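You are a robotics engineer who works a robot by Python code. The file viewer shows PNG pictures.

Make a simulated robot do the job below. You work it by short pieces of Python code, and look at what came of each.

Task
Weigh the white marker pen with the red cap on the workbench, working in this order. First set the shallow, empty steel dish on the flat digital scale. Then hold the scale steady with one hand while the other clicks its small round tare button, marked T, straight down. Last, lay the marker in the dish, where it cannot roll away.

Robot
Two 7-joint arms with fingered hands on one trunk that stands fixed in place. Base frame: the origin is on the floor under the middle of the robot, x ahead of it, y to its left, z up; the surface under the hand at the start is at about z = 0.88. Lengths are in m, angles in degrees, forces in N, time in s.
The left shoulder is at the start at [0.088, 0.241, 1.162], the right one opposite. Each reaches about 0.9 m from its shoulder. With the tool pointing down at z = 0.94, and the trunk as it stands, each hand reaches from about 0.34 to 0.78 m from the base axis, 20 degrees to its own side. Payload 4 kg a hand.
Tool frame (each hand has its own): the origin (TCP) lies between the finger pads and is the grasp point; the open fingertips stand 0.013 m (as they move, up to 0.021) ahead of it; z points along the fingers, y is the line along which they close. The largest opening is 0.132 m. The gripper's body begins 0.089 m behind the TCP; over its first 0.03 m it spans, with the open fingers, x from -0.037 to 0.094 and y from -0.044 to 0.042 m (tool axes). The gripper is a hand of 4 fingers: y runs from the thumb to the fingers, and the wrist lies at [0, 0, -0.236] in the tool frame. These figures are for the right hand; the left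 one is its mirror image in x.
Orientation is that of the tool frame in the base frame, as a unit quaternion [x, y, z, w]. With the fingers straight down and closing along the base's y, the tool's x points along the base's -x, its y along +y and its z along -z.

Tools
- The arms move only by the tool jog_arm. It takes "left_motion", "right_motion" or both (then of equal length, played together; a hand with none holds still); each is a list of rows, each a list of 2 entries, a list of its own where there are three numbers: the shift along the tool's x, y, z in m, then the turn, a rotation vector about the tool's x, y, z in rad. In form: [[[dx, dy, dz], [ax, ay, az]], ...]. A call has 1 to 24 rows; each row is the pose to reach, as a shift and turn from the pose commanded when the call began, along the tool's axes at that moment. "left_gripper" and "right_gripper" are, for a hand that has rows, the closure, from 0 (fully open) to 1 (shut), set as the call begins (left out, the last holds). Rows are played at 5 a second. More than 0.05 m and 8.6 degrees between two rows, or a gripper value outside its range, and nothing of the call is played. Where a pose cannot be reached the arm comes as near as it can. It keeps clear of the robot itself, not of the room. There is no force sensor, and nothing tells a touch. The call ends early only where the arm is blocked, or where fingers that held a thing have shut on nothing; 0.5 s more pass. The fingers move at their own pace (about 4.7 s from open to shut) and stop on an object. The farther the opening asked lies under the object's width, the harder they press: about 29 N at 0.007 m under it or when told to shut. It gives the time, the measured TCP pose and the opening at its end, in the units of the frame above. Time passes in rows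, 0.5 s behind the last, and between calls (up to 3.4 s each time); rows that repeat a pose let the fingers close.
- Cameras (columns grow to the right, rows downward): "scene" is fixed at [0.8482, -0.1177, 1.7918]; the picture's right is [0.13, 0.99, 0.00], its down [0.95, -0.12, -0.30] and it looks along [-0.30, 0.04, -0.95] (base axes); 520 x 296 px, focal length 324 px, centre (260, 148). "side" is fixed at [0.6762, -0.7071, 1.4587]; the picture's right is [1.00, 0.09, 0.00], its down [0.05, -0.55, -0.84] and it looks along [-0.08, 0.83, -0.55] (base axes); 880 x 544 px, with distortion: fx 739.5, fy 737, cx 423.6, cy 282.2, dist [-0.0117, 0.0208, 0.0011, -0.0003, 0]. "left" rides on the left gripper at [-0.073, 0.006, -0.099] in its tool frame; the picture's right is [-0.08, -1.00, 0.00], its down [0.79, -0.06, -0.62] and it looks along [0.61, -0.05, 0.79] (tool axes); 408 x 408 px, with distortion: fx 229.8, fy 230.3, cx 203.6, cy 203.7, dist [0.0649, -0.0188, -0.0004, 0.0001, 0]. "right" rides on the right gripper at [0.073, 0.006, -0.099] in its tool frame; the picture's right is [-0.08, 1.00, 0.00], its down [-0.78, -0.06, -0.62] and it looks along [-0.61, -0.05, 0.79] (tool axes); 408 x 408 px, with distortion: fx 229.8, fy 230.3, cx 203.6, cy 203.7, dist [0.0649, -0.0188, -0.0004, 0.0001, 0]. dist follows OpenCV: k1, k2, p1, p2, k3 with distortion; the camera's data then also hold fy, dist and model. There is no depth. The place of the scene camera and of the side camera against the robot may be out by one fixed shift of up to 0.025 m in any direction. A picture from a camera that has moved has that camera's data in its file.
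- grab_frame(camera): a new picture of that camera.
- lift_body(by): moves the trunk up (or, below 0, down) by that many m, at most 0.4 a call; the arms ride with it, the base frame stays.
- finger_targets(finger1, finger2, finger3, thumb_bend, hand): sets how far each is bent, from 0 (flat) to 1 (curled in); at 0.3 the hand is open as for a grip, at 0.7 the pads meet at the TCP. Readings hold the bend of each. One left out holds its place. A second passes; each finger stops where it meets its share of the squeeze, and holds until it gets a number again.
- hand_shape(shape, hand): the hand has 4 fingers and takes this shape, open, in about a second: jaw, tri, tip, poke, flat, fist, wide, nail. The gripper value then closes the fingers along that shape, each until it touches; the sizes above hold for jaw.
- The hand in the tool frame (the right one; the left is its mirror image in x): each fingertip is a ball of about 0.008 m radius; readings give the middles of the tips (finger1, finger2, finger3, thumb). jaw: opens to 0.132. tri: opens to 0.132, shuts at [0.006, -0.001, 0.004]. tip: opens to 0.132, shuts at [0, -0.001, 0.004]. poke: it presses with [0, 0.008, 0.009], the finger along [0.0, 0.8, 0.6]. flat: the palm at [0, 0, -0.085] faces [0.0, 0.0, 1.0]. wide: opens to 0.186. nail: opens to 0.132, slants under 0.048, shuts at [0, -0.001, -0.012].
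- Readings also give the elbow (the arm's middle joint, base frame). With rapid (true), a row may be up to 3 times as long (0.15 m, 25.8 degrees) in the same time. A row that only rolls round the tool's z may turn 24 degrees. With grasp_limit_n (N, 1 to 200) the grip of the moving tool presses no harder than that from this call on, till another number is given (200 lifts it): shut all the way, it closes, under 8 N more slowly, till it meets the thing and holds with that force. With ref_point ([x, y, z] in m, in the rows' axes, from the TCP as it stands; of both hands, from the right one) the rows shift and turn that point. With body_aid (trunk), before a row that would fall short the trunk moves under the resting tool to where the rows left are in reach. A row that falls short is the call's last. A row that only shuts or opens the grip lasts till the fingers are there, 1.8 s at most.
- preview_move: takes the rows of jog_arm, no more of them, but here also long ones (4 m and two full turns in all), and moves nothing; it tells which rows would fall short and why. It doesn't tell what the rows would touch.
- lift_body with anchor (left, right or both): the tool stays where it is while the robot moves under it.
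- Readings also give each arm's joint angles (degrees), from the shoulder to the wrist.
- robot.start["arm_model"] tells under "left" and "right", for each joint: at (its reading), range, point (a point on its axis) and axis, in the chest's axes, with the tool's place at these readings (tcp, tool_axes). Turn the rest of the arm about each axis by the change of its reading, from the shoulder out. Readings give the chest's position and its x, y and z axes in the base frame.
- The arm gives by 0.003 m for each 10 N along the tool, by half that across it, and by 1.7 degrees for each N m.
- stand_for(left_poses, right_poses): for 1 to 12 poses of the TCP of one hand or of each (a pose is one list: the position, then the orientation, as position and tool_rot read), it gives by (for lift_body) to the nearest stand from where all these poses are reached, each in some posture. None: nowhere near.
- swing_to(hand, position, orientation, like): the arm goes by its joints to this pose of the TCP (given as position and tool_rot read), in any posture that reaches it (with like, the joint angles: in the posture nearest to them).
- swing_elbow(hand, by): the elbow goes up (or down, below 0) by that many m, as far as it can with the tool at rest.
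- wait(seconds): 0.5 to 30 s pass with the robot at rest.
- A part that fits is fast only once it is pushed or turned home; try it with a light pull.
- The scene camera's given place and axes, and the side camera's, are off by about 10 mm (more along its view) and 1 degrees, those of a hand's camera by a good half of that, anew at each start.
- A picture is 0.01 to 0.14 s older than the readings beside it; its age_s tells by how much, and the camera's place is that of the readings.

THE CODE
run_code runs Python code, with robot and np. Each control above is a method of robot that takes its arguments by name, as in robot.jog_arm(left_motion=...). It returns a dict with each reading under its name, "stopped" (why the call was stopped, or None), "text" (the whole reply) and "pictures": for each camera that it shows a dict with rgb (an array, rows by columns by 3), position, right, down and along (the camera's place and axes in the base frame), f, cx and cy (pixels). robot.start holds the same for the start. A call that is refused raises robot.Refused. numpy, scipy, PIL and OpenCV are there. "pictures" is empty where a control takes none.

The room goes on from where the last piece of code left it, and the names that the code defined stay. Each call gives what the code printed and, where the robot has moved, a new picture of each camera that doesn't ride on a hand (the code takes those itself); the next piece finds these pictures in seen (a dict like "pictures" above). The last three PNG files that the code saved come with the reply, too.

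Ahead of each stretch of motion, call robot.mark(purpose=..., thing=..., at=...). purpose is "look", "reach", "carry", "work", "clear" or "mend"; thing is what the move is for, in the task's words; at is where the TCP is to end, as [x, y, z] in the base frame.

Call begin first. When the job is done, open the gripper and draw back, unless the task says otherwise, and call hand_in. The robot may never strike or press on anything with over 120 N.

Request:
begin()

```text
The code runs in /workdir/runs/start0.
clock: 0.0
left_position: [0.5356, 0.1366, 1.2144]
left_tool_rot: [0.001, 1.0, 0.0, 0.0]
left_opening: 0.1319
left_shape: jaw
left_bend: [0.3, 0.3, 0.3, 0.3]
left_fingertips: [[-0.0226, 0.0748, 0.0046], [0.0003, 0.0741, 0.0056], [0.0227, 0.0741, 0.0054], [0.0004, -0.0756, 0.0032]]
left_joint angles: [169.2, -3.2, 13.8, 80.6, -1.5, -80.0, 104.3]
left_elbow: [0.2279, 0.2134, 1.4727]
right_position: [0.5849, -0.2729, 1.2219]
right_tool_rot: [0.0, 1.0, -0.001, 0.0]
right_opening: 0.1321
right_shape: jaw
right_bend: [0.3, 0.3, 0.3, 0.3]
right_fingertips: [[0.0232, 0.0741, 0.0053], [-0.0002, 0.0738, 0.0047], [-0.0229, 0.0741, 0.0051], [-0.0001, -0.0747, 0.0036]]
right_joint angles: [161.7, 7.6, 6.1, 68.5, -9.5, -85.6, -87.1]
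right_elbow: [0.2659, -0.282, 1.4555]
trunk travel left (down, up): [-0.176, 0.175]
chest position: [0.0686, 0.0005, 1.1653]
chest axes: [[0.9894, -0.0004, -0.1451], [0.0004, 1.0, 0.0], [0.1451, 0.0, 0.9894]]
at 0 s; pictures: scene, side
```

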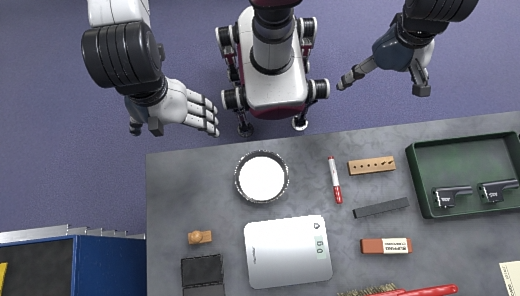

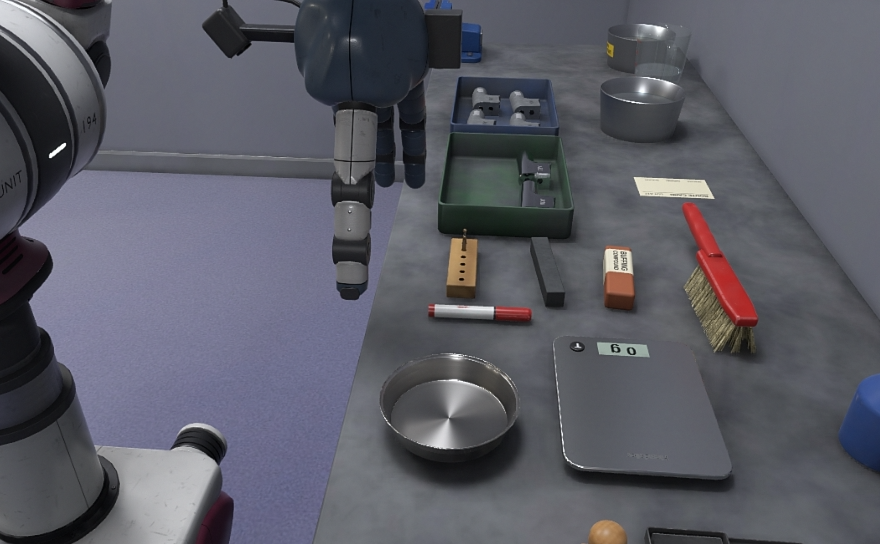

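```python
import cv2, json
from PIL import Image
from scipy.spatial.transform import Rotation as R
print({k:v for k,v in robot.start.items() if k not in('pictures','text')})
P={}
for c in ['scene','side','left','right']:
    r=robot.grab_frame(camera=c)
    P[c]=r['pictures'][c]
    print(c,{k:v for k,v in P[c].items() if k!='rgb'})
def save(img,name,box=None,s=1):
    if box: img=img[box[1]:box[3],box[0]:box[2]]
    if s!=1: img=cv2.resize(np.ascontiguousarray(img),None,fx=s,fy=s,interpolation=cv2.INTER_CUBIC)
    Image.fromarray(img).save(name)
save(P['scene']['rgb'],'a.png',(200,130,420,296),5)
save(P['side']['rgb'],'b.png',(360,280,760,500),3)
save(np.hstack([P['left']['rgb'],P['right']['rgb']]),'c.png',None,2)
```

```text
{'stopped': None, 'clock': 0.0, 'left_position': [0.5356, 0.1366, 1.2144], 'left_tool_rot': [0.001, 1.0, 0.0, 0.0], 'left_opening': 0.1319, 'left_shape': 'jaw', 'left_bend': [0.3, 0.3, 0.3, 0.3], 'left_fingertips': [[-0.0226, 0.0748, 0.0046], [0.0003, 0.0741, 0.0056], [0.0227, 0.0741, 0.0054], [0.0004, -0.0756, 0.0032]], 'left_joint angles': [169.2, -3.2, 13.8, 80.6, -1.5, -80.0, 104.3], 'left_elbow': [0.2279, 0.2134, 1.4727], 'right_position': [0.5849, -0.2729, 1.2219], 'right_tool_rot': [0.0, 1.0, -0.001, 0.0], 'right_opening': 0.1321, 'right_shape': 'jaw', 'right_bend': [0.3, 0.3, 0.3, 0.3], 'right_fingertips': [[0.0232, 0.0741, 0.0053], [-0.0002, 0.0738, 0.0047], [-0.0229, 0.0741, 0.0051], [-0.0001, -0.0747, 0.0036]], 'right_joint angles': [161.7, 7.6, 6.1, 68.5, -9.5, -85.6, -87.1], 'right_elbow': [0.2659, -0.282, 1.4555], 'trunk travel left (down, up)': [-0.176, 0.175], 'chest position': [0.0686, 0.0005, 1.1653], 'chest axes': [[0.9894, -0.0004, -0.1451], [0.0004, 1.0, 0.0], [0.1451, 0.0, 0.9894]], 'arm_model': {'left': {'at': [169.22, -3.24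, 13.77, 80.62, -1.52, -80.04, 104.3], 'range': [[-66.0, 170.0], [-23.0, 147.0], [-147.0, 147.0], [2.0, 144.0], [-164.0, 164.0], [-115.0, 115.0], [-172.0, 172.0]], 'point': [[0.02, 0.1702, 0.0], [0.02, 0.2412, 0.0], [0.0392, 0.2354, 0.101], [0.113, 0.2146, 0.3307], [0.2122, 0.1893, 0.3578], [0.421, 0.1368, 0.3508], [0.429, 0.1368, 0.2964]], 'axis': [[0.0, -1.0, 0.0], [-0.9824, 0.0, 0.187], [-0.1867, 0.0565, -0.9808], [0.2442, 0.9697, 0.0094], [-0.9693, 0.2437, 0.0325], [-0.2448, -0.9689, -0.0359], [-0.1453, 0.0001, 0.9894]], 'slides': [False, False, False, False, False, False, False], 'tcp': [0.4553, 0.1368, 0.1169], 'tool_axes': [[-0.9894, 0.0004, -0.1453], [0.0004, 1.0, 0.0], [0.1453, -0.0001, -0.9894]]}, 'right': {'at': [161.73, 7.56, 6.08, 68.46, -9.49, -85.55, -87.14], 'range': [[-66.0, 170.0], [-23.0, 147.0], [-147.0, 147.0], [2.0, 144.0], [-164.0, 164.0], [-115.0, 115.0], [-172.0, 172.0]], 'point': [[0.02, -0.1702, 0.0], [0.02, -0.2412, 0.0], [0.052, -0.2547, 0.0969], [0.1555, -0.2831, 0.314], [0.2547, -0.283, 0.3508], [0.4694, -0.2724, 0.3655], [0.4774, -0.2724, 0.3111]], 'axis': [[0.0, -1.0, 0.0], [0.9496, 0.0, -0.3135], [0.3108, -0.1315, 0.9413], [-0.0595, 0.9857, 0.1573], [0.9965, 0.0493, 0.0679], [0.049, -0.9988, 0.0072], [0.1453, 0.0, -0.9894]], 'slides': [False, False, False, False, False, False, False], 'tcp': [0.5037, -0.2724, 0.1316], 'tool_axes': [[-0.9894, 0.0004, -0.1453], [0.0004, 1.0, 0.0001], [0.1453, 0.0, -0.9894]]}}}
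scene {'position': array([ 0.8482, -0.1177,  1.7918]), 'right': array([0.1283, 0.9917, 0.    ]), 'down': array([ 0.9464, -0.1224, -0.299 ]), 'along': array([-0.2965,  0.0384, -0.9543]), 'f': 323.5, 'cx': 260.0, 'cy': 148.0, 'age_s': 0.061}
side {'position': array([ 0.6762, -0.7071,  1.4587]), 'right': array([0.9959, 0.0902, 0.    ]), 'down': array([ 0.0495, -0.5465, -0.836 ]), 'along': array([-0.0754,  0.8326, -0.5487]), 'f': 739.5, 'cx': 423.6, 'cy': 282.2, 'fy': 737.0, 'dist': array([-0.0117,  0.0208,  0.0011, -0.0003,  0.    ]), 'model': 'radial', 'age_s': 0.093}
left {'position': array([0.6084, 0.1428, 1.3126]), 'right': array([ 7.79e-02, -9.97e-01, -5.00e-04]), 'down': array([-0.7854, -0.0617,  0.6159]), 'along': array([-0.6141, -0.0476, -0.7878]), 'f': 229.8, 'cx': 203.6, 'cy': 203.7, 'fy': 230.3, 'dist': array([ 0.0649, -0.0188, -0.0004,  0.0001,  0.    ]), 'model': 'radial', 'age_s': 0.02}
right {'position': array([ 0.5116, -0.2669,  1.3213]), 'right': array([0.0786, 0.9969, 0.    ]), 'down': array([ 0.7855, -0.0619,  0.6157]), 'along': array([ 0.6138, -0.0484, -0.7881]), 'f': 229.8, 'cx': 203.6, 'cy': 203.7, 'fy': 230.3, 'dist': array([ 0.0649, -0.0188, -0.0004,  0.0001,  0.    ]), 'model': 'radial', 'age_s': 0.028}
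at 0 s; pictures: a.png, b.png, c.png
```

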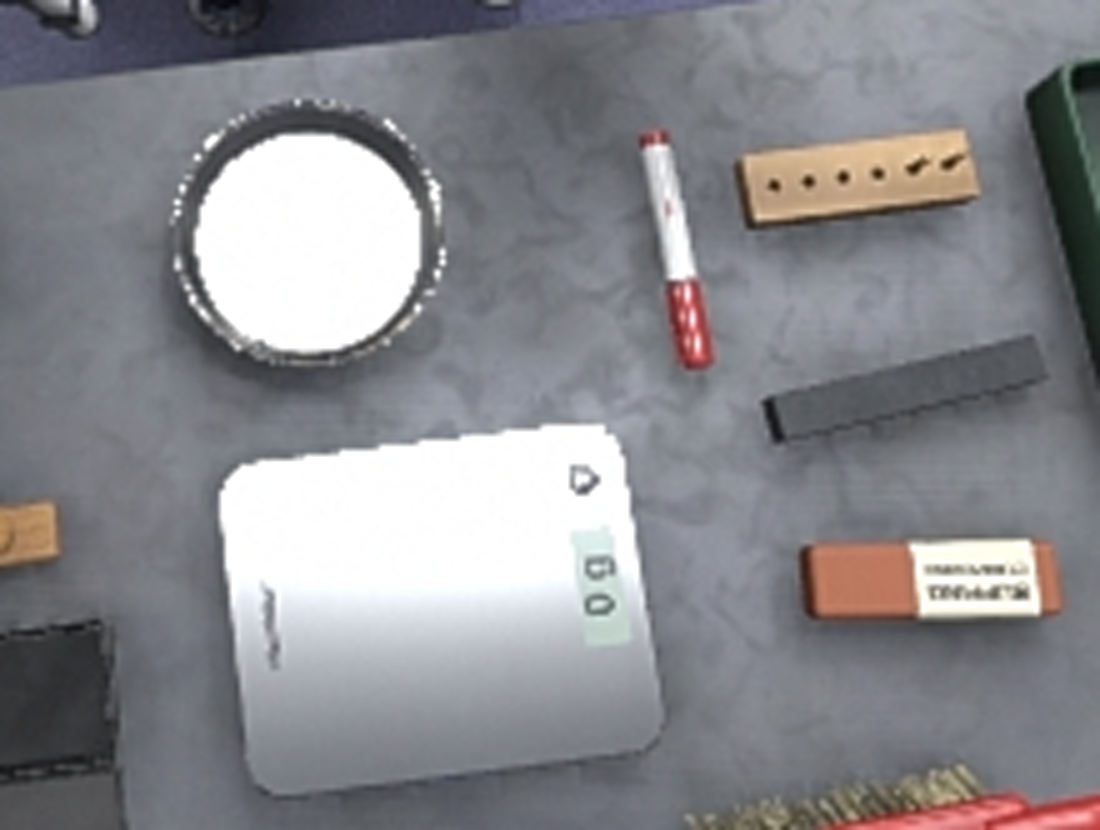

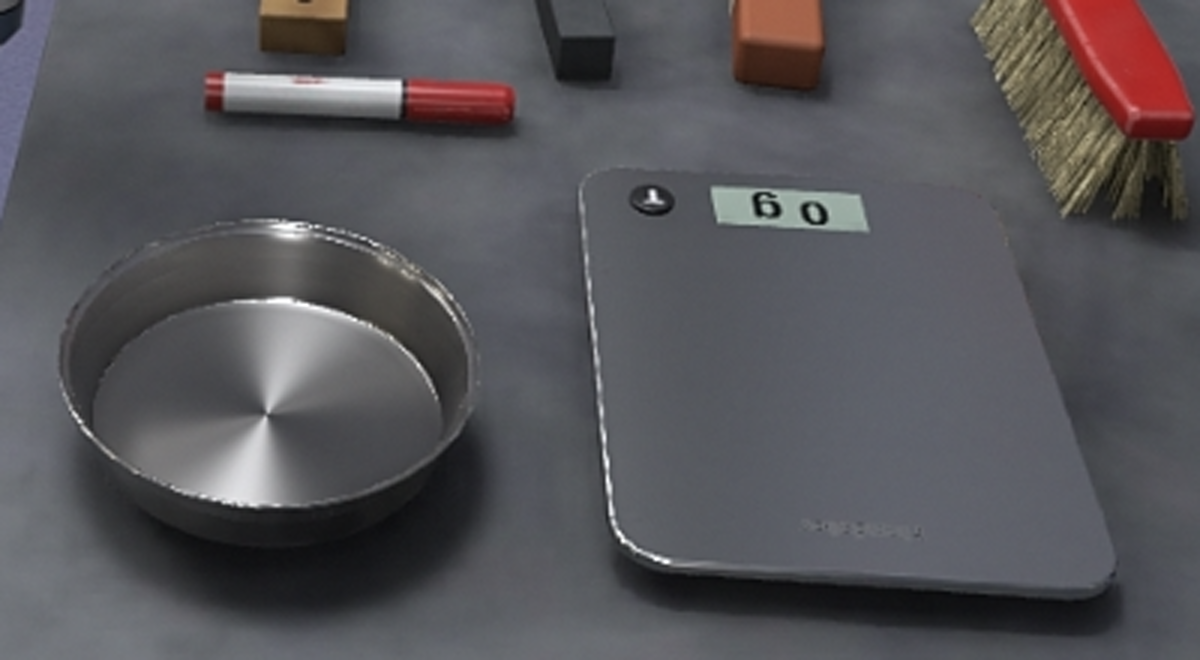

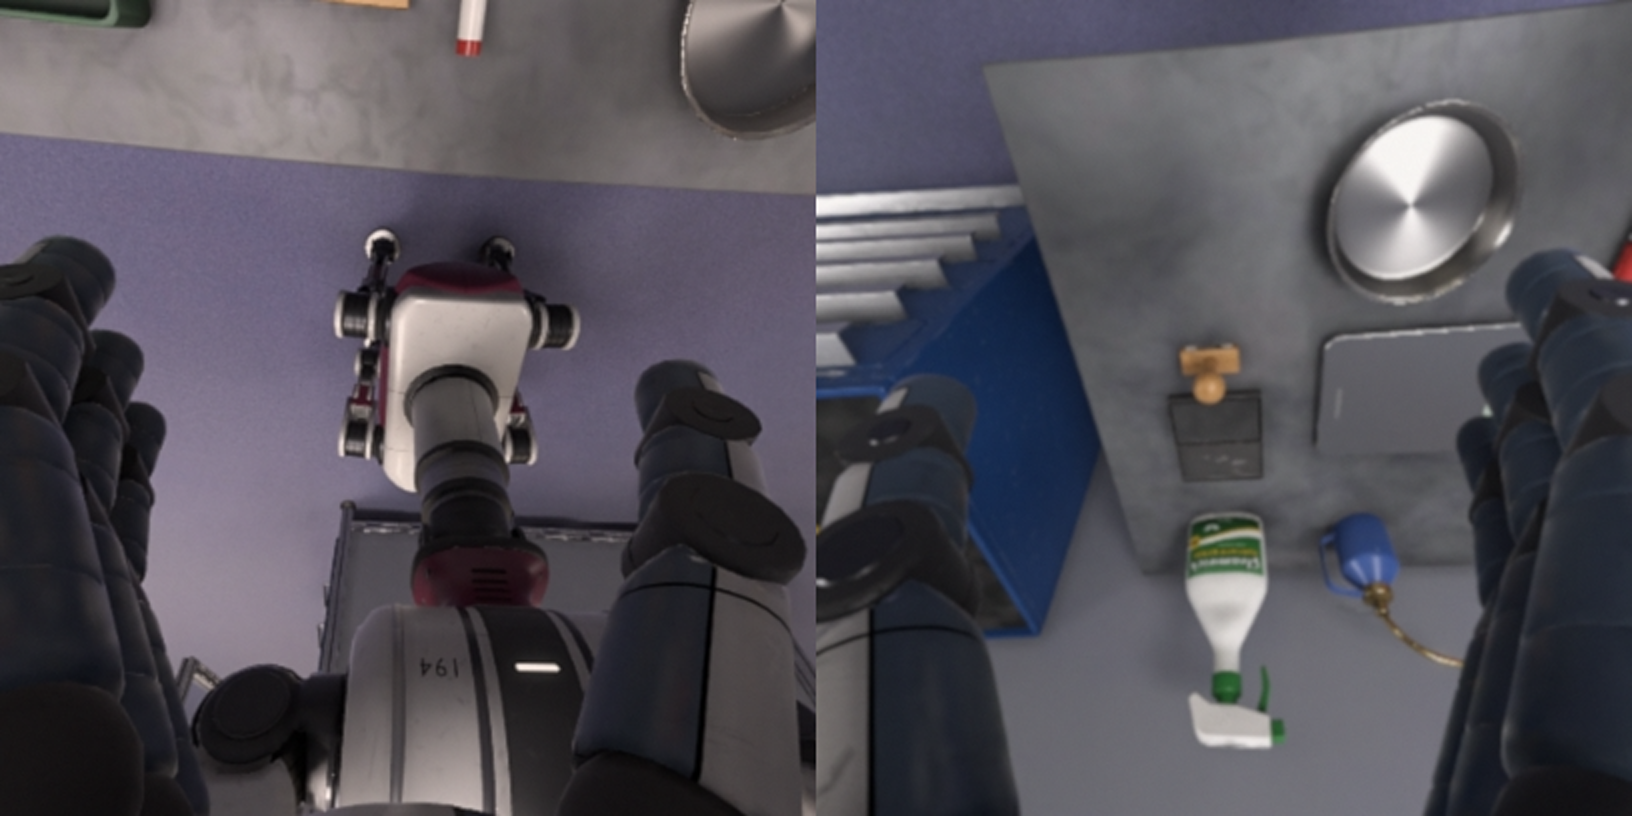

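```python
def Kd(c):
    K=np.array([[c['f'],0,c['cx']],[0,c.get('fy',c['f']),c['cy']],[0,0,1.]])
    return K,np.array(c.get('dist',np.zeros(5)),float)
def Rc(c): return np.array([c['right'],c['down'],c['along']],float)
def ray(c,uv):
    K,d=Kd(c)
    n=cv2.undistortPoints(np.array([[uv]],float),K,d)[0,0]
    v=Rc(c).T@np.array([n[0],n[1],1.]); return np.array(c['position'],float),v/np.linalg.norm(v)
def onz(c,uv,z):
    o,v=ray(c,uv); return o+v*(z-o[2])/v[2]
def proj(c,p):
    K,d=Kd(c); p=np.atleast_2d(p)
    q=(p-np.array(c['position']))@Rc(c).T
    return cv2.projectPoints(q,np.zeros(3),np.zeros(3),K,d)[0][:,0]
def tri(obs):
    A=np.zeros((3,3));b=np.zeros(3)
    for c,uv in obs:
        o,v=ray(c,uv);M=np.eye(3)-np.outer(v,v);A+=M;b+=M@o
    p=np.linalg.solve(A,b)
    return p,[np.round(proj(c,p)[0]-uv,1) for c,uv in obs]
np.set_printoptions(precision=4,suppress=True)
sc=lambda u,v:(200+(u+.5)/5-.5,130+(v+.5)/5-.5)
sd=lambda u,v:(360+(u+.5)/3-.5,280+(v+.5)/3-.5)
lf=lambda u,v:((u+.5)/2-.5,(v+.5)/2-.5)
rt=lambda u,v:((u-816+.5)/2-.5,(v+.5)/2-.5)
S,D,L,Rr=P['scene'],P['side'],P['left'],P['right']
print('dish',tri([(S,sc(309,242)),(D,sd(267,414))]))
print('dish',tri([(L,lf(783,3)),(Rr,rt(1410,206))]))
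for c,uv in [(S,sc(309,242)),(D,sd(267,414)),(L,lf(783,3)),(Rr,rt(1410,206))]: print(onz(c,uv,.882))
print('T',tri([(S,sc(584,479)),(D,sd(652,198))]))
print('mk tail',tri([(S,sc(653,131)),(D,sd(205,92))]),onz(L,lf(468,54),.889))
print('mk cap',tri([(S,sc(696,368)),(D,sd(516,104))]))
for nm,a,b in [('nl',(610,428),(587,172)),('fl',(660,740),(992,190)),('fr',(255,790),(1108,585)),('nr',(226,472),(622,552))]:
    print(nm,tri([(S,sc(*a)),(D,sd(*b))]))
save(P['right']['rgb'],'a.png',(230,30,408,250),5)
save(P['side']['rgb'],'b.png',(540,320,750,490),6)
save(P['side']['rgb'],'c.png',(370,340,530,480),7)
```

```text
dish (array([ 0.6504, -0.0879,  0.8666]), [array([ 0. , -0.6]), array([1.4, 0.5])])
dish (array([ 0.6409, -0.111 ,  0.8823]), [array([-0.6,  0.9]), array([-0.2,  0.6])])
[ 0.6553 -0.0887  0.882 ]
[ 0.6495 -0.1034  0.882 ]
[ 0.6419 -0.1115  0.882 ]
[ 0.64   -0.1107  0.882 ]
T (array([0.8043, 0.0448, 0.8781]), [array([ 0. , -0.5]), array([1.1, 0.3])])
mk tail (array([0.6088, 0.1247, 0.8635]), [array([-0. , -0.6]), array([1.3, 0.5])]) [0.6018 0.0992 0.889 ]
mk cap (array([0.751 , 0.1206, 0.8689]), [array([ 0. , -0.7]), array([1.4, 0.4])])
nl (array([0.7787, 0.0647, 0.8748]), [array([ 0. , -0.5]), array([1.1, 0.3])])
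fl (array([0.9438, 0.0587, 0.8823]), [array([-0.1,  0.7]), array([-1.3, -0.3])])
fr (array([ 0.9406, -0.1546,  0.8761]), [array([-0.1,  0.4]), array([-1. , -0.3])])
nr (array([ 0.7767, -0.151 ,  0.8724]), [array([-0. ,  0.2]), array([-0.5, -0.2])])
at 0 s; pictures: a.png, b.png, c.png
```

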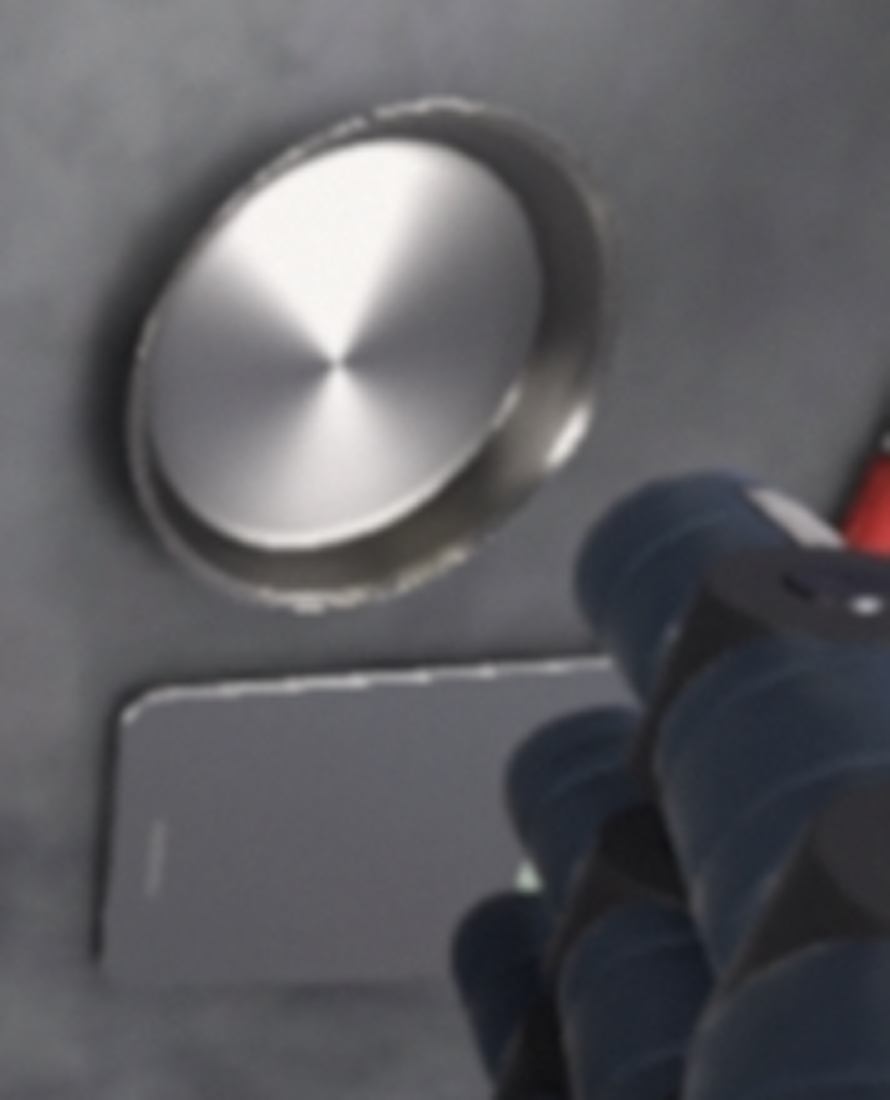

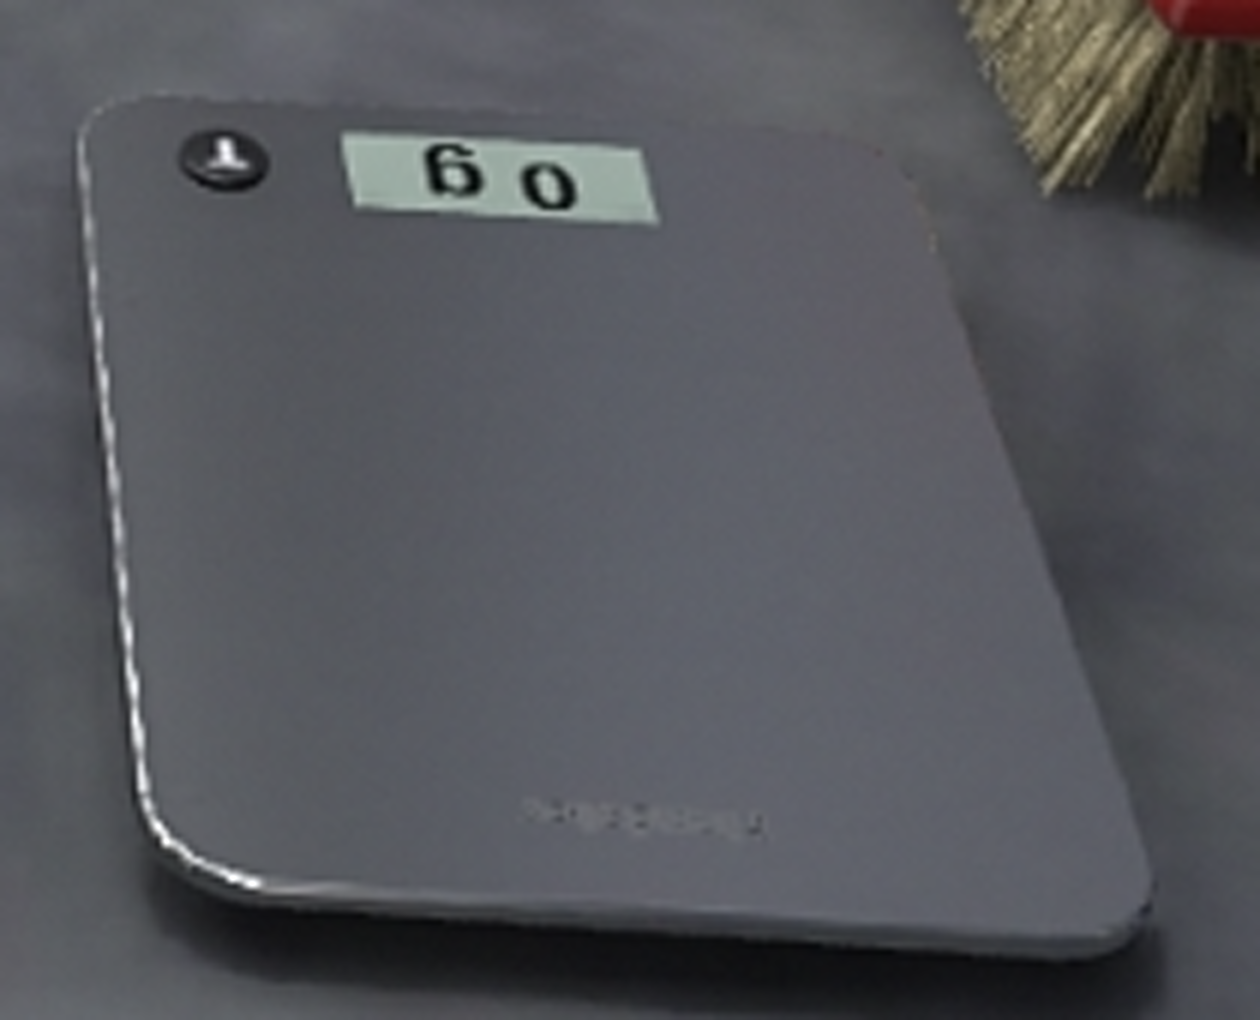

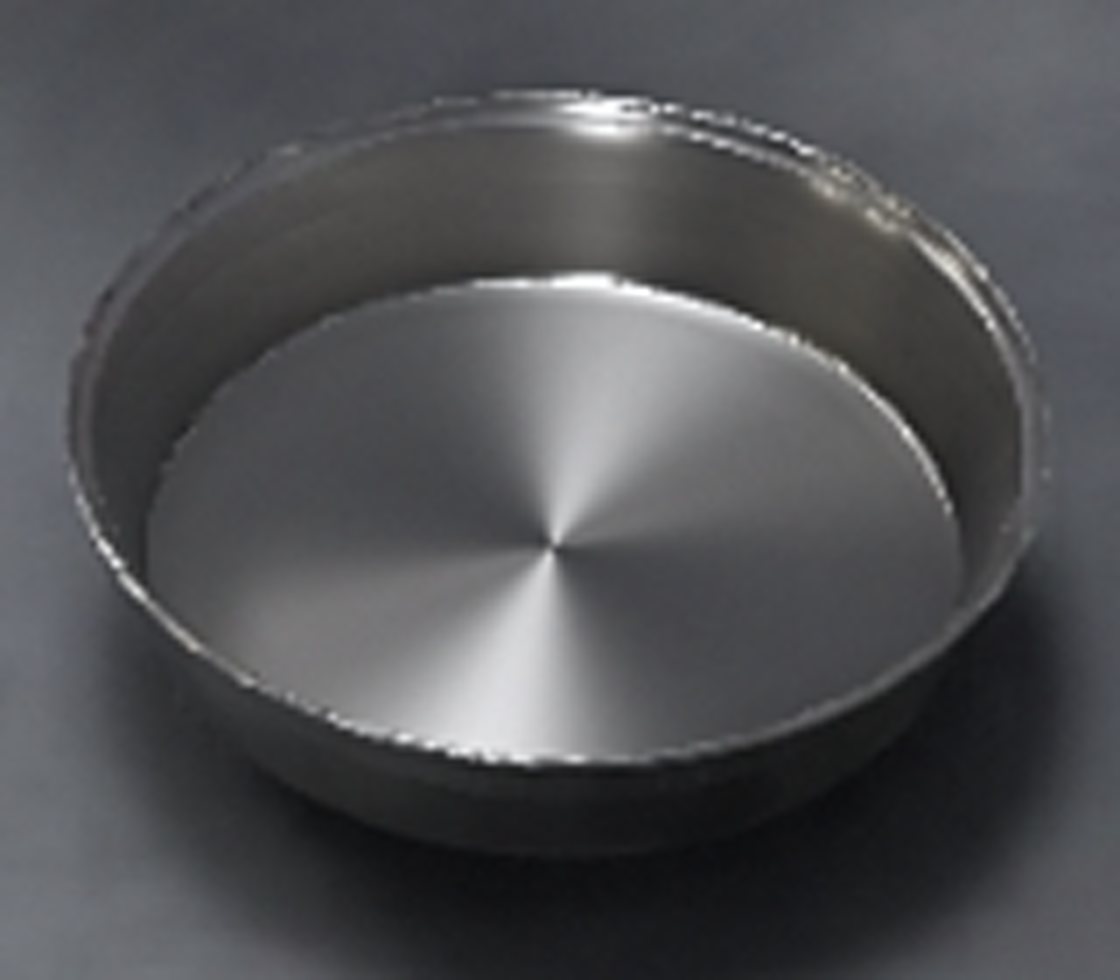

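```python
from scipy.optimize import least_squares
s7=lambda u,v:(370+(u+.5)/7-.5,340+(v+.5)/7-.5)
r5=lambda u,v:(230+(u+.5)/5-.5,30+(v+.5)/5-.5)
rimD=[s7(*p) for p in [(68,440),(85,340),(170,220),(290,145),(440,102),(550,92),(700,110),(850,170),(970,260),(1040,380),(1048,470),(1000,595),(900,680),(750,745),(600,768),(450,756),(300,712),(190,650),(110,560)]]
rimR=[r5(*p) for p in [(125,420),(140,340),(220,215),(300,148),(380,108),(450,98),(540,130),(603,205),(618,300),(597,405),(540,495),(460,560),(380,598),(310,610),(230,592),(160,535)]]
botD=[s7(*p) for p in [(148,560),(165,470),(250,370),(370,305),(500,283),(600,283),(750,320),(850,375),(930,470),(962,570)]]
def fitc(c,pts,cen):
    def f(x): return [np.linalg.norm(onz(c,p,x[0])[:2]-cen)-x[1] for p in pts]
    r=least_squares(f,[.91,.078]);return r.x,np.abs(r.fun).max()
for zb in (.8666,.875,.882):
    cD=onz(D,s7(553,546),zb);print(zb,cD,fitc(D,rimD,cD[:2]),fitc(D,botD,cD[:2]))
cR=onz(Rr,r5(337,366),.882);print(cR,fitc(Rr,rimR,cR[:2]))
save(P['scene']['rgb'],'a.png',(320,0,480,110),8)
save(P['scene']['rgb'],'b.png',(100,50,240,150),8)
save(P['side']['rgb'],'c.png',(190,0,480,310),3)
```

```text
0.8666 [ 0.6487 -0.0871  0.8666] (array([0.8974, 0.0785]), np.float64(0.0011609235738500867)) (array([0.8664, 0.0661]), np.float64(0.0005477810158783514))
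0.875 [ 0.649  -0.0959  0.875 ] (array([0.9053, 0.0774]), np.float64(0.0011444535948920836)) (array([0.8748, 0.0652]), np.float64(0.0005400097580927354))
0.882 [ 0.6494 -0.1032  0.882 ] (array([0.912 , 0.0765]), np.float64(0.0011307290329622272)) (array([0.8818, 0.0644]), np.float64(0.0005335337118937966))
[ 0.6402 -0.1103  0.882 ] (array([0.9111, 0.0784]), np.float64(0.001762106438937719))
at 0 s; pictures: a.png, b.png, c.png
```

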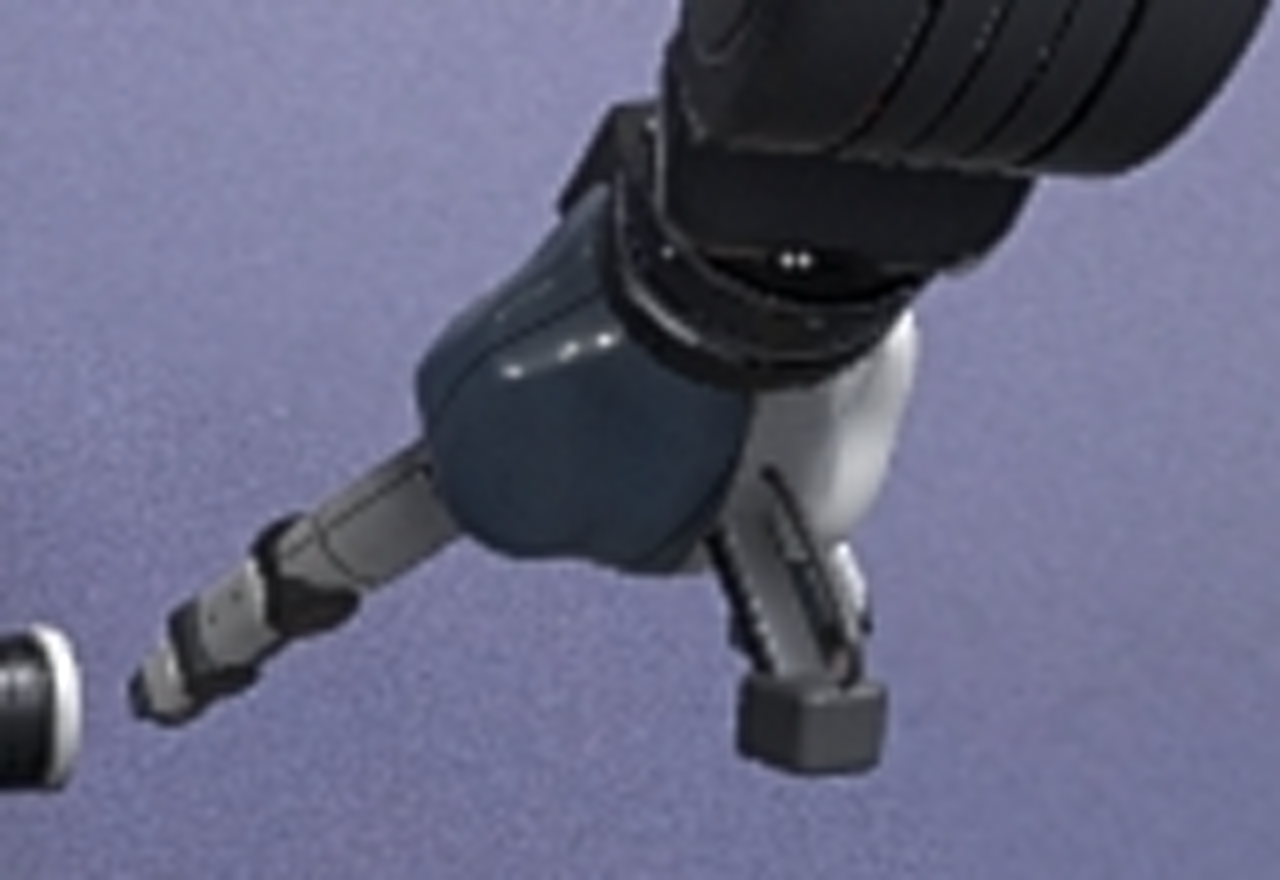

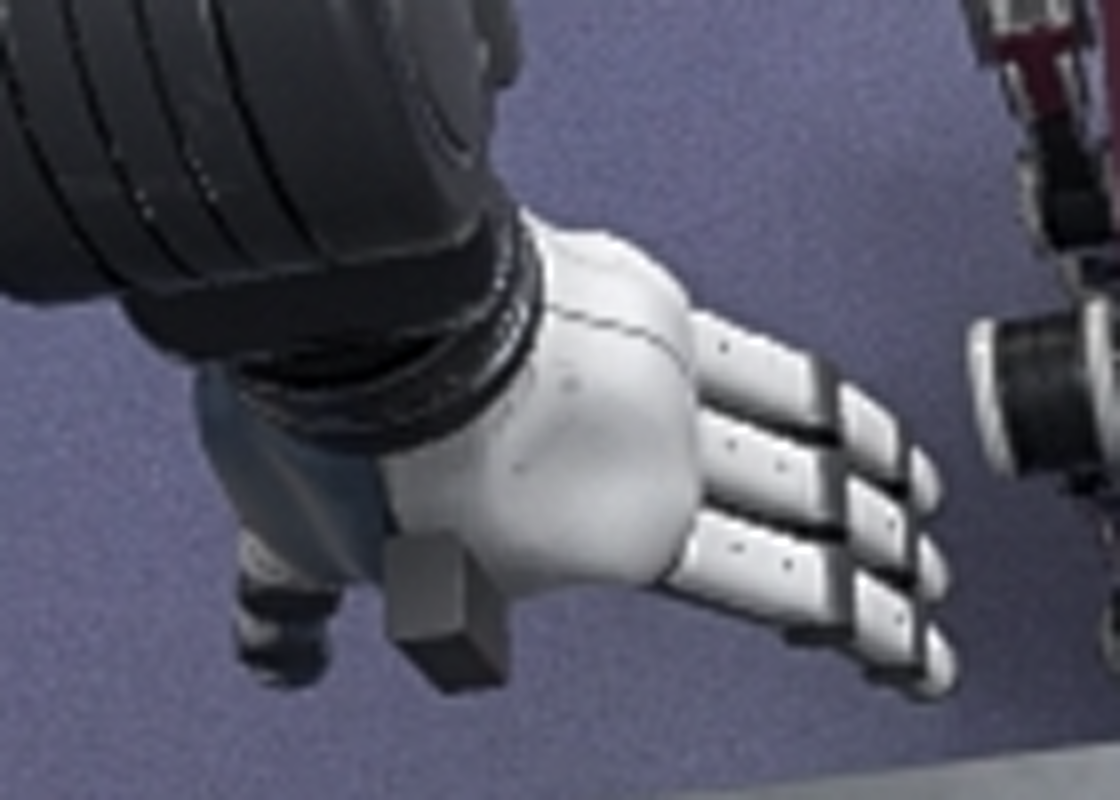

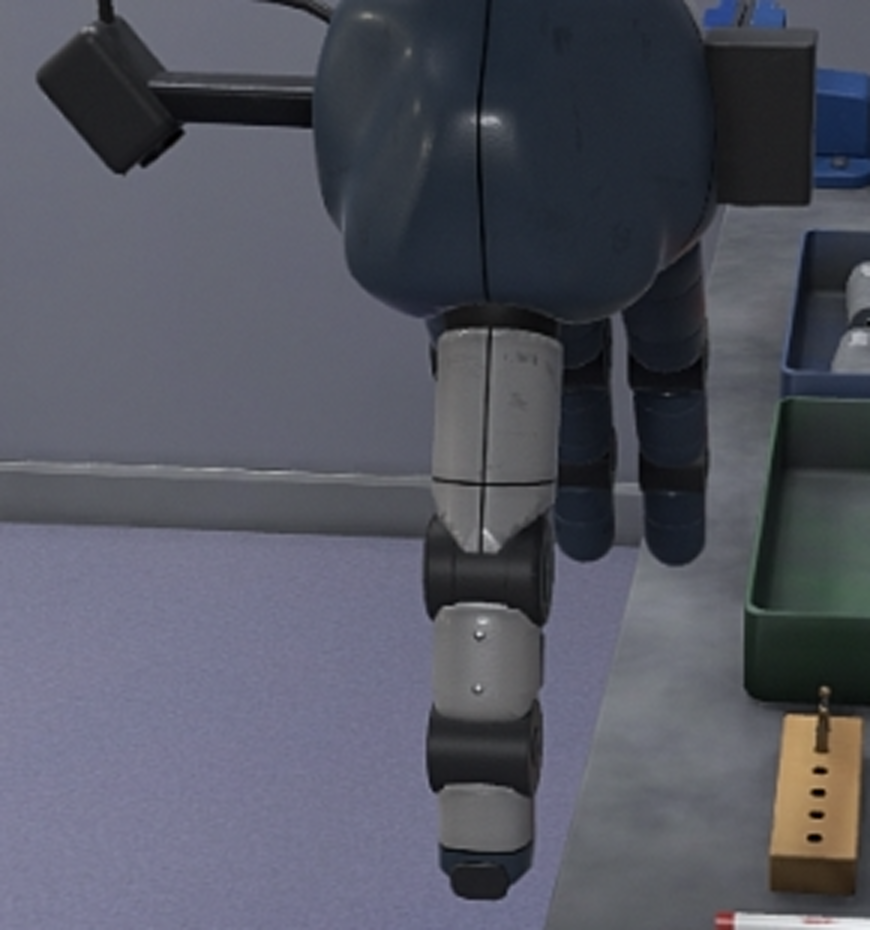

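```python
def frame(z,y):
    z=np.array(z,float);z/=np.linalg.norm(z);y=np.array(y,float);y-=z*(y@z);y/=np.linalg.norm(y)
    return R.from_matrix(np.array([np.cross(y,z),y,z]).T)
def pose(p,r): return [float(v) for v in list(p)+list(r.as_quat())]
def sf(hand,p,r):
    try:
        o=robot.stand_for(**{hand+'_poses':[pose(p,r)]}); return o['text']
    except Exception as e: return str(e)
s,c=np.sin,np.cos; rad=np.radians
print(1,sf('right',[.85,-.16,.885],frame([0,0,-1],[1,0,0])))
print(2,sf('right',[.85,-.085,.91],frame([0,0,-1],[0,1,0])))
print(3,sf('right',[.778,-.085,.91],frame([s(rad(18)),0,-c(rad(18))],[1,0,0])))
print(4,sf('right',[.778,-.085,.91],frame([s(rad(18)),0,-c(rad(18))],[-1,0,0])))
print(5,sf('left',[.795,.022,.90],frame([0,0,-1],[0,1,0])))
print(6,sf('right',[.79,-.155,.89],frame([0,0,-1],[1,-1,0])))
print(7,sf('left',[.85,-.085,.91],frame([s(rad(25)),0,-c(rad(25))],[0,1,0])))
s6=lambda u,v:(540+(u+.5)/6-.5,320+(v+.5)/6-.5)
for p in [(82,160),(105,450),(135,780),(200,95),(500,112),(820,134),(935,240),(1040,560),(1148,860),(300,885),(700,912),(1050,935),(224,157),(180,158),(268,160),(341,131),(641,149),(659,224),(355,206)]:
    print(p,onz(D,s6(*p),.877))
st=robot.start
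for h in('left','right'):
    Rt=R.from_quat(st[h+'_tool_rot']);tips=Rt.apply(st[h+'_fingertips'])+st[h+'_position']
    print(h,tips,proj(S,tips),proj(D,tips))
```

```text
1 by: None
2 by: None
3 by: -0.1
4 by: -0.1
5 by: None
6 by: None
7 by: None
(82, 160) [0.7732 0.0427 0.877 ]
(105, 450) [ 0.7725 -0.0485  0.877 ]
(135, 780) [ 0.7726 -0.1358  0.877 ]
(200, 95) [0.7998 0.0678 0.877 ]
(500, 112) [0.8634 0.0676 0.877 ]
(820, 134) [0.9303 0.066  0.877 ]
(935, 240) [0.9471 0.0318 0.877 ]
(1040, 560) [ 0.9462 -0.0636  0.877 ]
(1148, 860) [ 0.9473 -0.139   0.877 ]
(300, 885) [ 0.7995 -0.1582  0.877 ]
(700, 912) [ 0.8674 -0.1582  0.877 ]
(1050, 935) [ 0.9262 -0.1581  0.877 ]
(224, 157) [0.8031 0.0465 0.877 ]
(180, 158) [0.7938 0.0453 0.877 ]
(268, 160) [0.8123 0.0463 0.877 ]
(341, 131) [0.8287 0.0578 0.877 ]
(641, 149) [0.8915 0.0572 0.877 ]
(659, 224) [0.8911 0.0319 0.877 ]
(355, 206) [0.829  0.0323 0.877 ]
left [[0.5583 0.2114 1.2098]
 [0.5354 0.2107 1.2088]
 [0.513  0.2107 1.209 ]
 [0.535  0.061  1.2112]] [[403.0251  78.4637]
 [399.6029  68.864 ]
 [396.8847  59.3325]
 [327.8098  76.4298]] [[395.5749  40.0388]
 [377.1162  40.5482]
 [359.1743  39.936 ]
 [356.6008  76.4147]]
right [[ 0.5617 -0.1988  1.2165]
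 [ 0.5851 -0.1991  1.2171]
 [ 0.6078 -0.1988  1.2167]
 [ 0.585  -0.3476  1.2184]] [[199.9057 102.2678]
 [200.5847 113.1344]
 [201.6571 124.0834]
 [122.6097 122.0091]] [[334.3687 176.6843]
 [364.5822 177.3042]
 [394.2613 178.7635]
 [325.012  281.9994]]
at 0 s; pictures: scene, side
```

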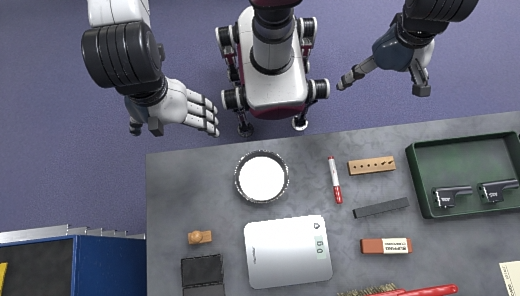

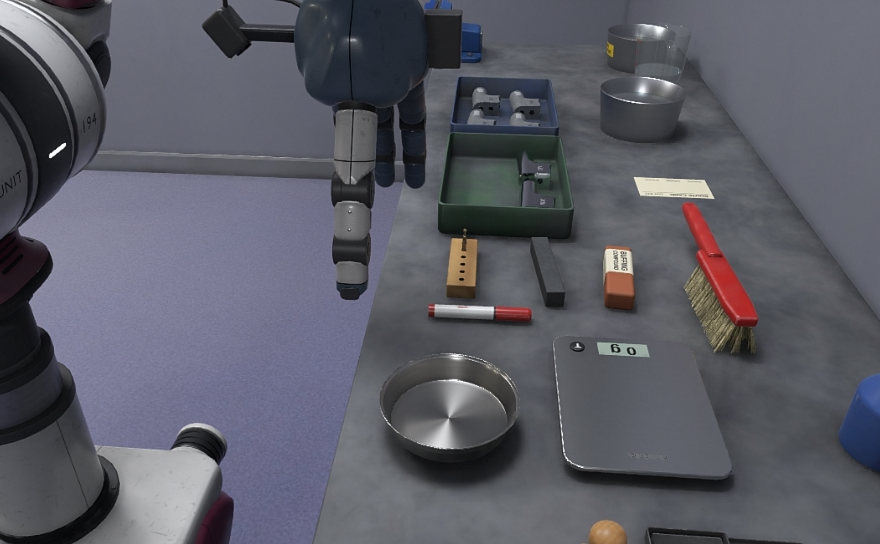

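```python
def zt(t,az=0): return np.array([s(rad(t))*c(rad(az)),s(rad(t))*s(rad(az)),-c(rad(t))])
for t in (10,15,20,25,30,35,40,50):
    print(t,'dishrim',sf('right',[.778,-.085,.912],frame(zt(t),[1,0,0])),
      '| T',sf('left',[.795,.022,.90],frame(zt(t,-15),[0,1,0])),
      '| corner',sf('right',[.79,-.155,.895],frame(zt(t,20),[0,1,0])),
      '| mk in dish',sf('left',[.85,-.085,.905],frame(zt(t,-20),[0,1,0])),
      '| mk in dish R',sf('right',[.85,-.085,.905],frame(zt(t,10),[0,1,0])),
      '| mk',sf('left',[.67,.1,.89],frame(zt(t,0),[0,1,0])))
```

```text
10 dishrim by: -0.1 | T by: None | corner by: -0.1 | mk in dish by: None | mk in dish R by: None | mk by: -0.1
15 dishrim by: -0.1 | T by: -0.1 | corner by: -0.1 | mk in dish by: None | mk in dish R by: None | mk by: -0.1
20 dishrim by: -0.1 | T by: -0.1 | corner by: -0.1 | mk in dish by: None | mk in dish R by: None | mk by: 0.0
25 dishrim by: -0.1 | T by: -0.1 | corner by: -0.1 | mk in dish by: None | mk in dish R by: -0.1 | mk by: 0.0
30 dishrim by: -0.1 | T by: -0.1 | corner by: -0.1 | mk in dish by: None | mk in dish R by: -0.1 | mk by: 0.0
35 dishrim by: -0.1 | T by: -0.1 | corner by: -0.1 | mk in dish by: None | mk in dish R by: -0.1 | mk by: 0.0
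40 dishrim by: None | T by: -0.1 | corner by: -0.1 | mk in dish by: -0.1 | mk in dish R by: -0.1 | mk by: 0.0
50 dishrim by: -0.1 | T by: -0.1 | corner by: -0.1 | mk in dish by: None | mk in dish R by: -0.1 | mk by: 0.0
at 0 s; pictures: scene, side
```

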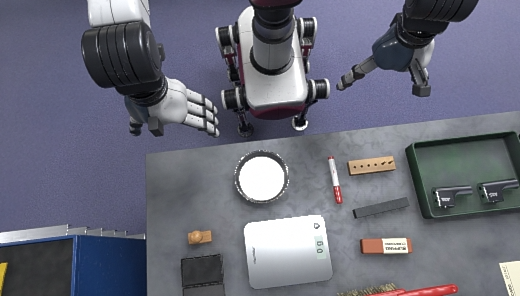

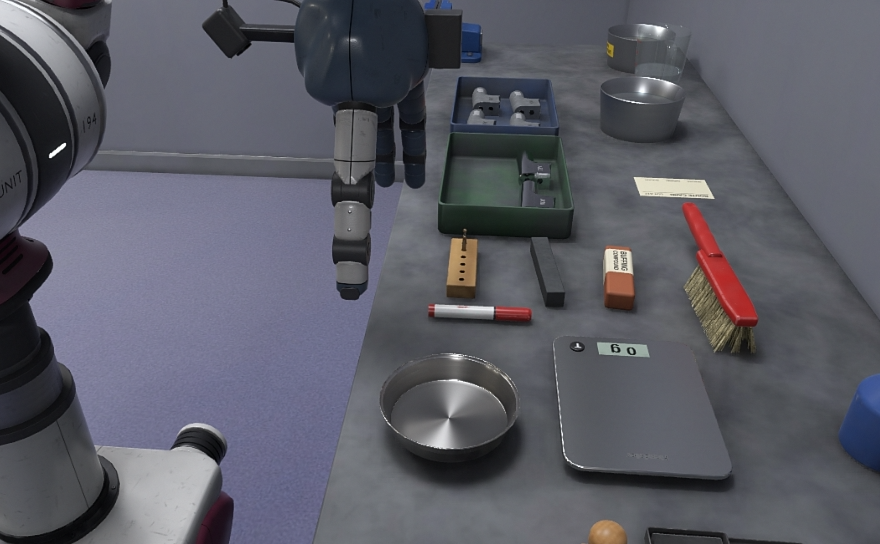

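```python
for x in np.arange(.62,.86,.02):
    print(round(x,2),sf('right',[x,-.24,.9],frame([0,0,-1],[1,0,0])),sf('right',[x,-.085,.91],frame([0,0,-1],[1,0,0])))
def overlay(cam,pts,name,box=None,sz=2,rad_m=None):
    img=cam['rgb'];x0=y0=0
    if box: img=img[box[1]:box[3],box[0]:box[2]];x0,y0=box[:2]
    img=cv2.resize(np.ascontiguousarray(img),None,fx=sz,fy=sz,interpolation=cv2.INTER_CUBIC)
    for p,uv in zip(pts,proj(cam,np.array(pts))):
        d=(np.array(p)-cam['position'])@cam['along']
        if d<=0.01 or np.abs(uv).max()>3000: continue
        r=1 if rad_m is None else int(rad_m*cam['f']/d*sz)
        cv2.circle(img,(int(round((uv[0]-x0+.5)*sz-.5)),int(round((uv[1]-y0+.5)*sz-.5))),r,(0,255,0),1)
    if name: Image.fromarray(img).save(name)
    return img
def tipsW(st,h): return R.from_quat(st[h+'_tool_rot']).apply(st[h+'_fingertips'])+st[h+'_position']
Image.fromarray(np.hstack([overlay(L,tipsW(st,'left'),None,rad_m=.008),overlay(Rr,tipsW(st,'right'),None,rad_m=.008)])).save('a.png')
save(D['rgb'],'b.png',(415,290,545,335),10)
```

```text
0.62 by: 0.0 by: -0.1
0.64 by: -0.1 by: -0.1
0.66 by: -0.1 by: -0.1
0.68 by: -0.1 by: -0.1
0.7 by: -0.1 by: -0.1
0.72 by: -0.1 by: -0.1
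0.74 by: -0.1 by: -0.1
0.76 by: -0.1 by: -0.1
0.78 by: -0.1 by: None
0.8 by: None by: None
0.82 by: None by: None
0.84 by: None by: None
at 0 s; pictures: scene, side, a.png, b.png
```

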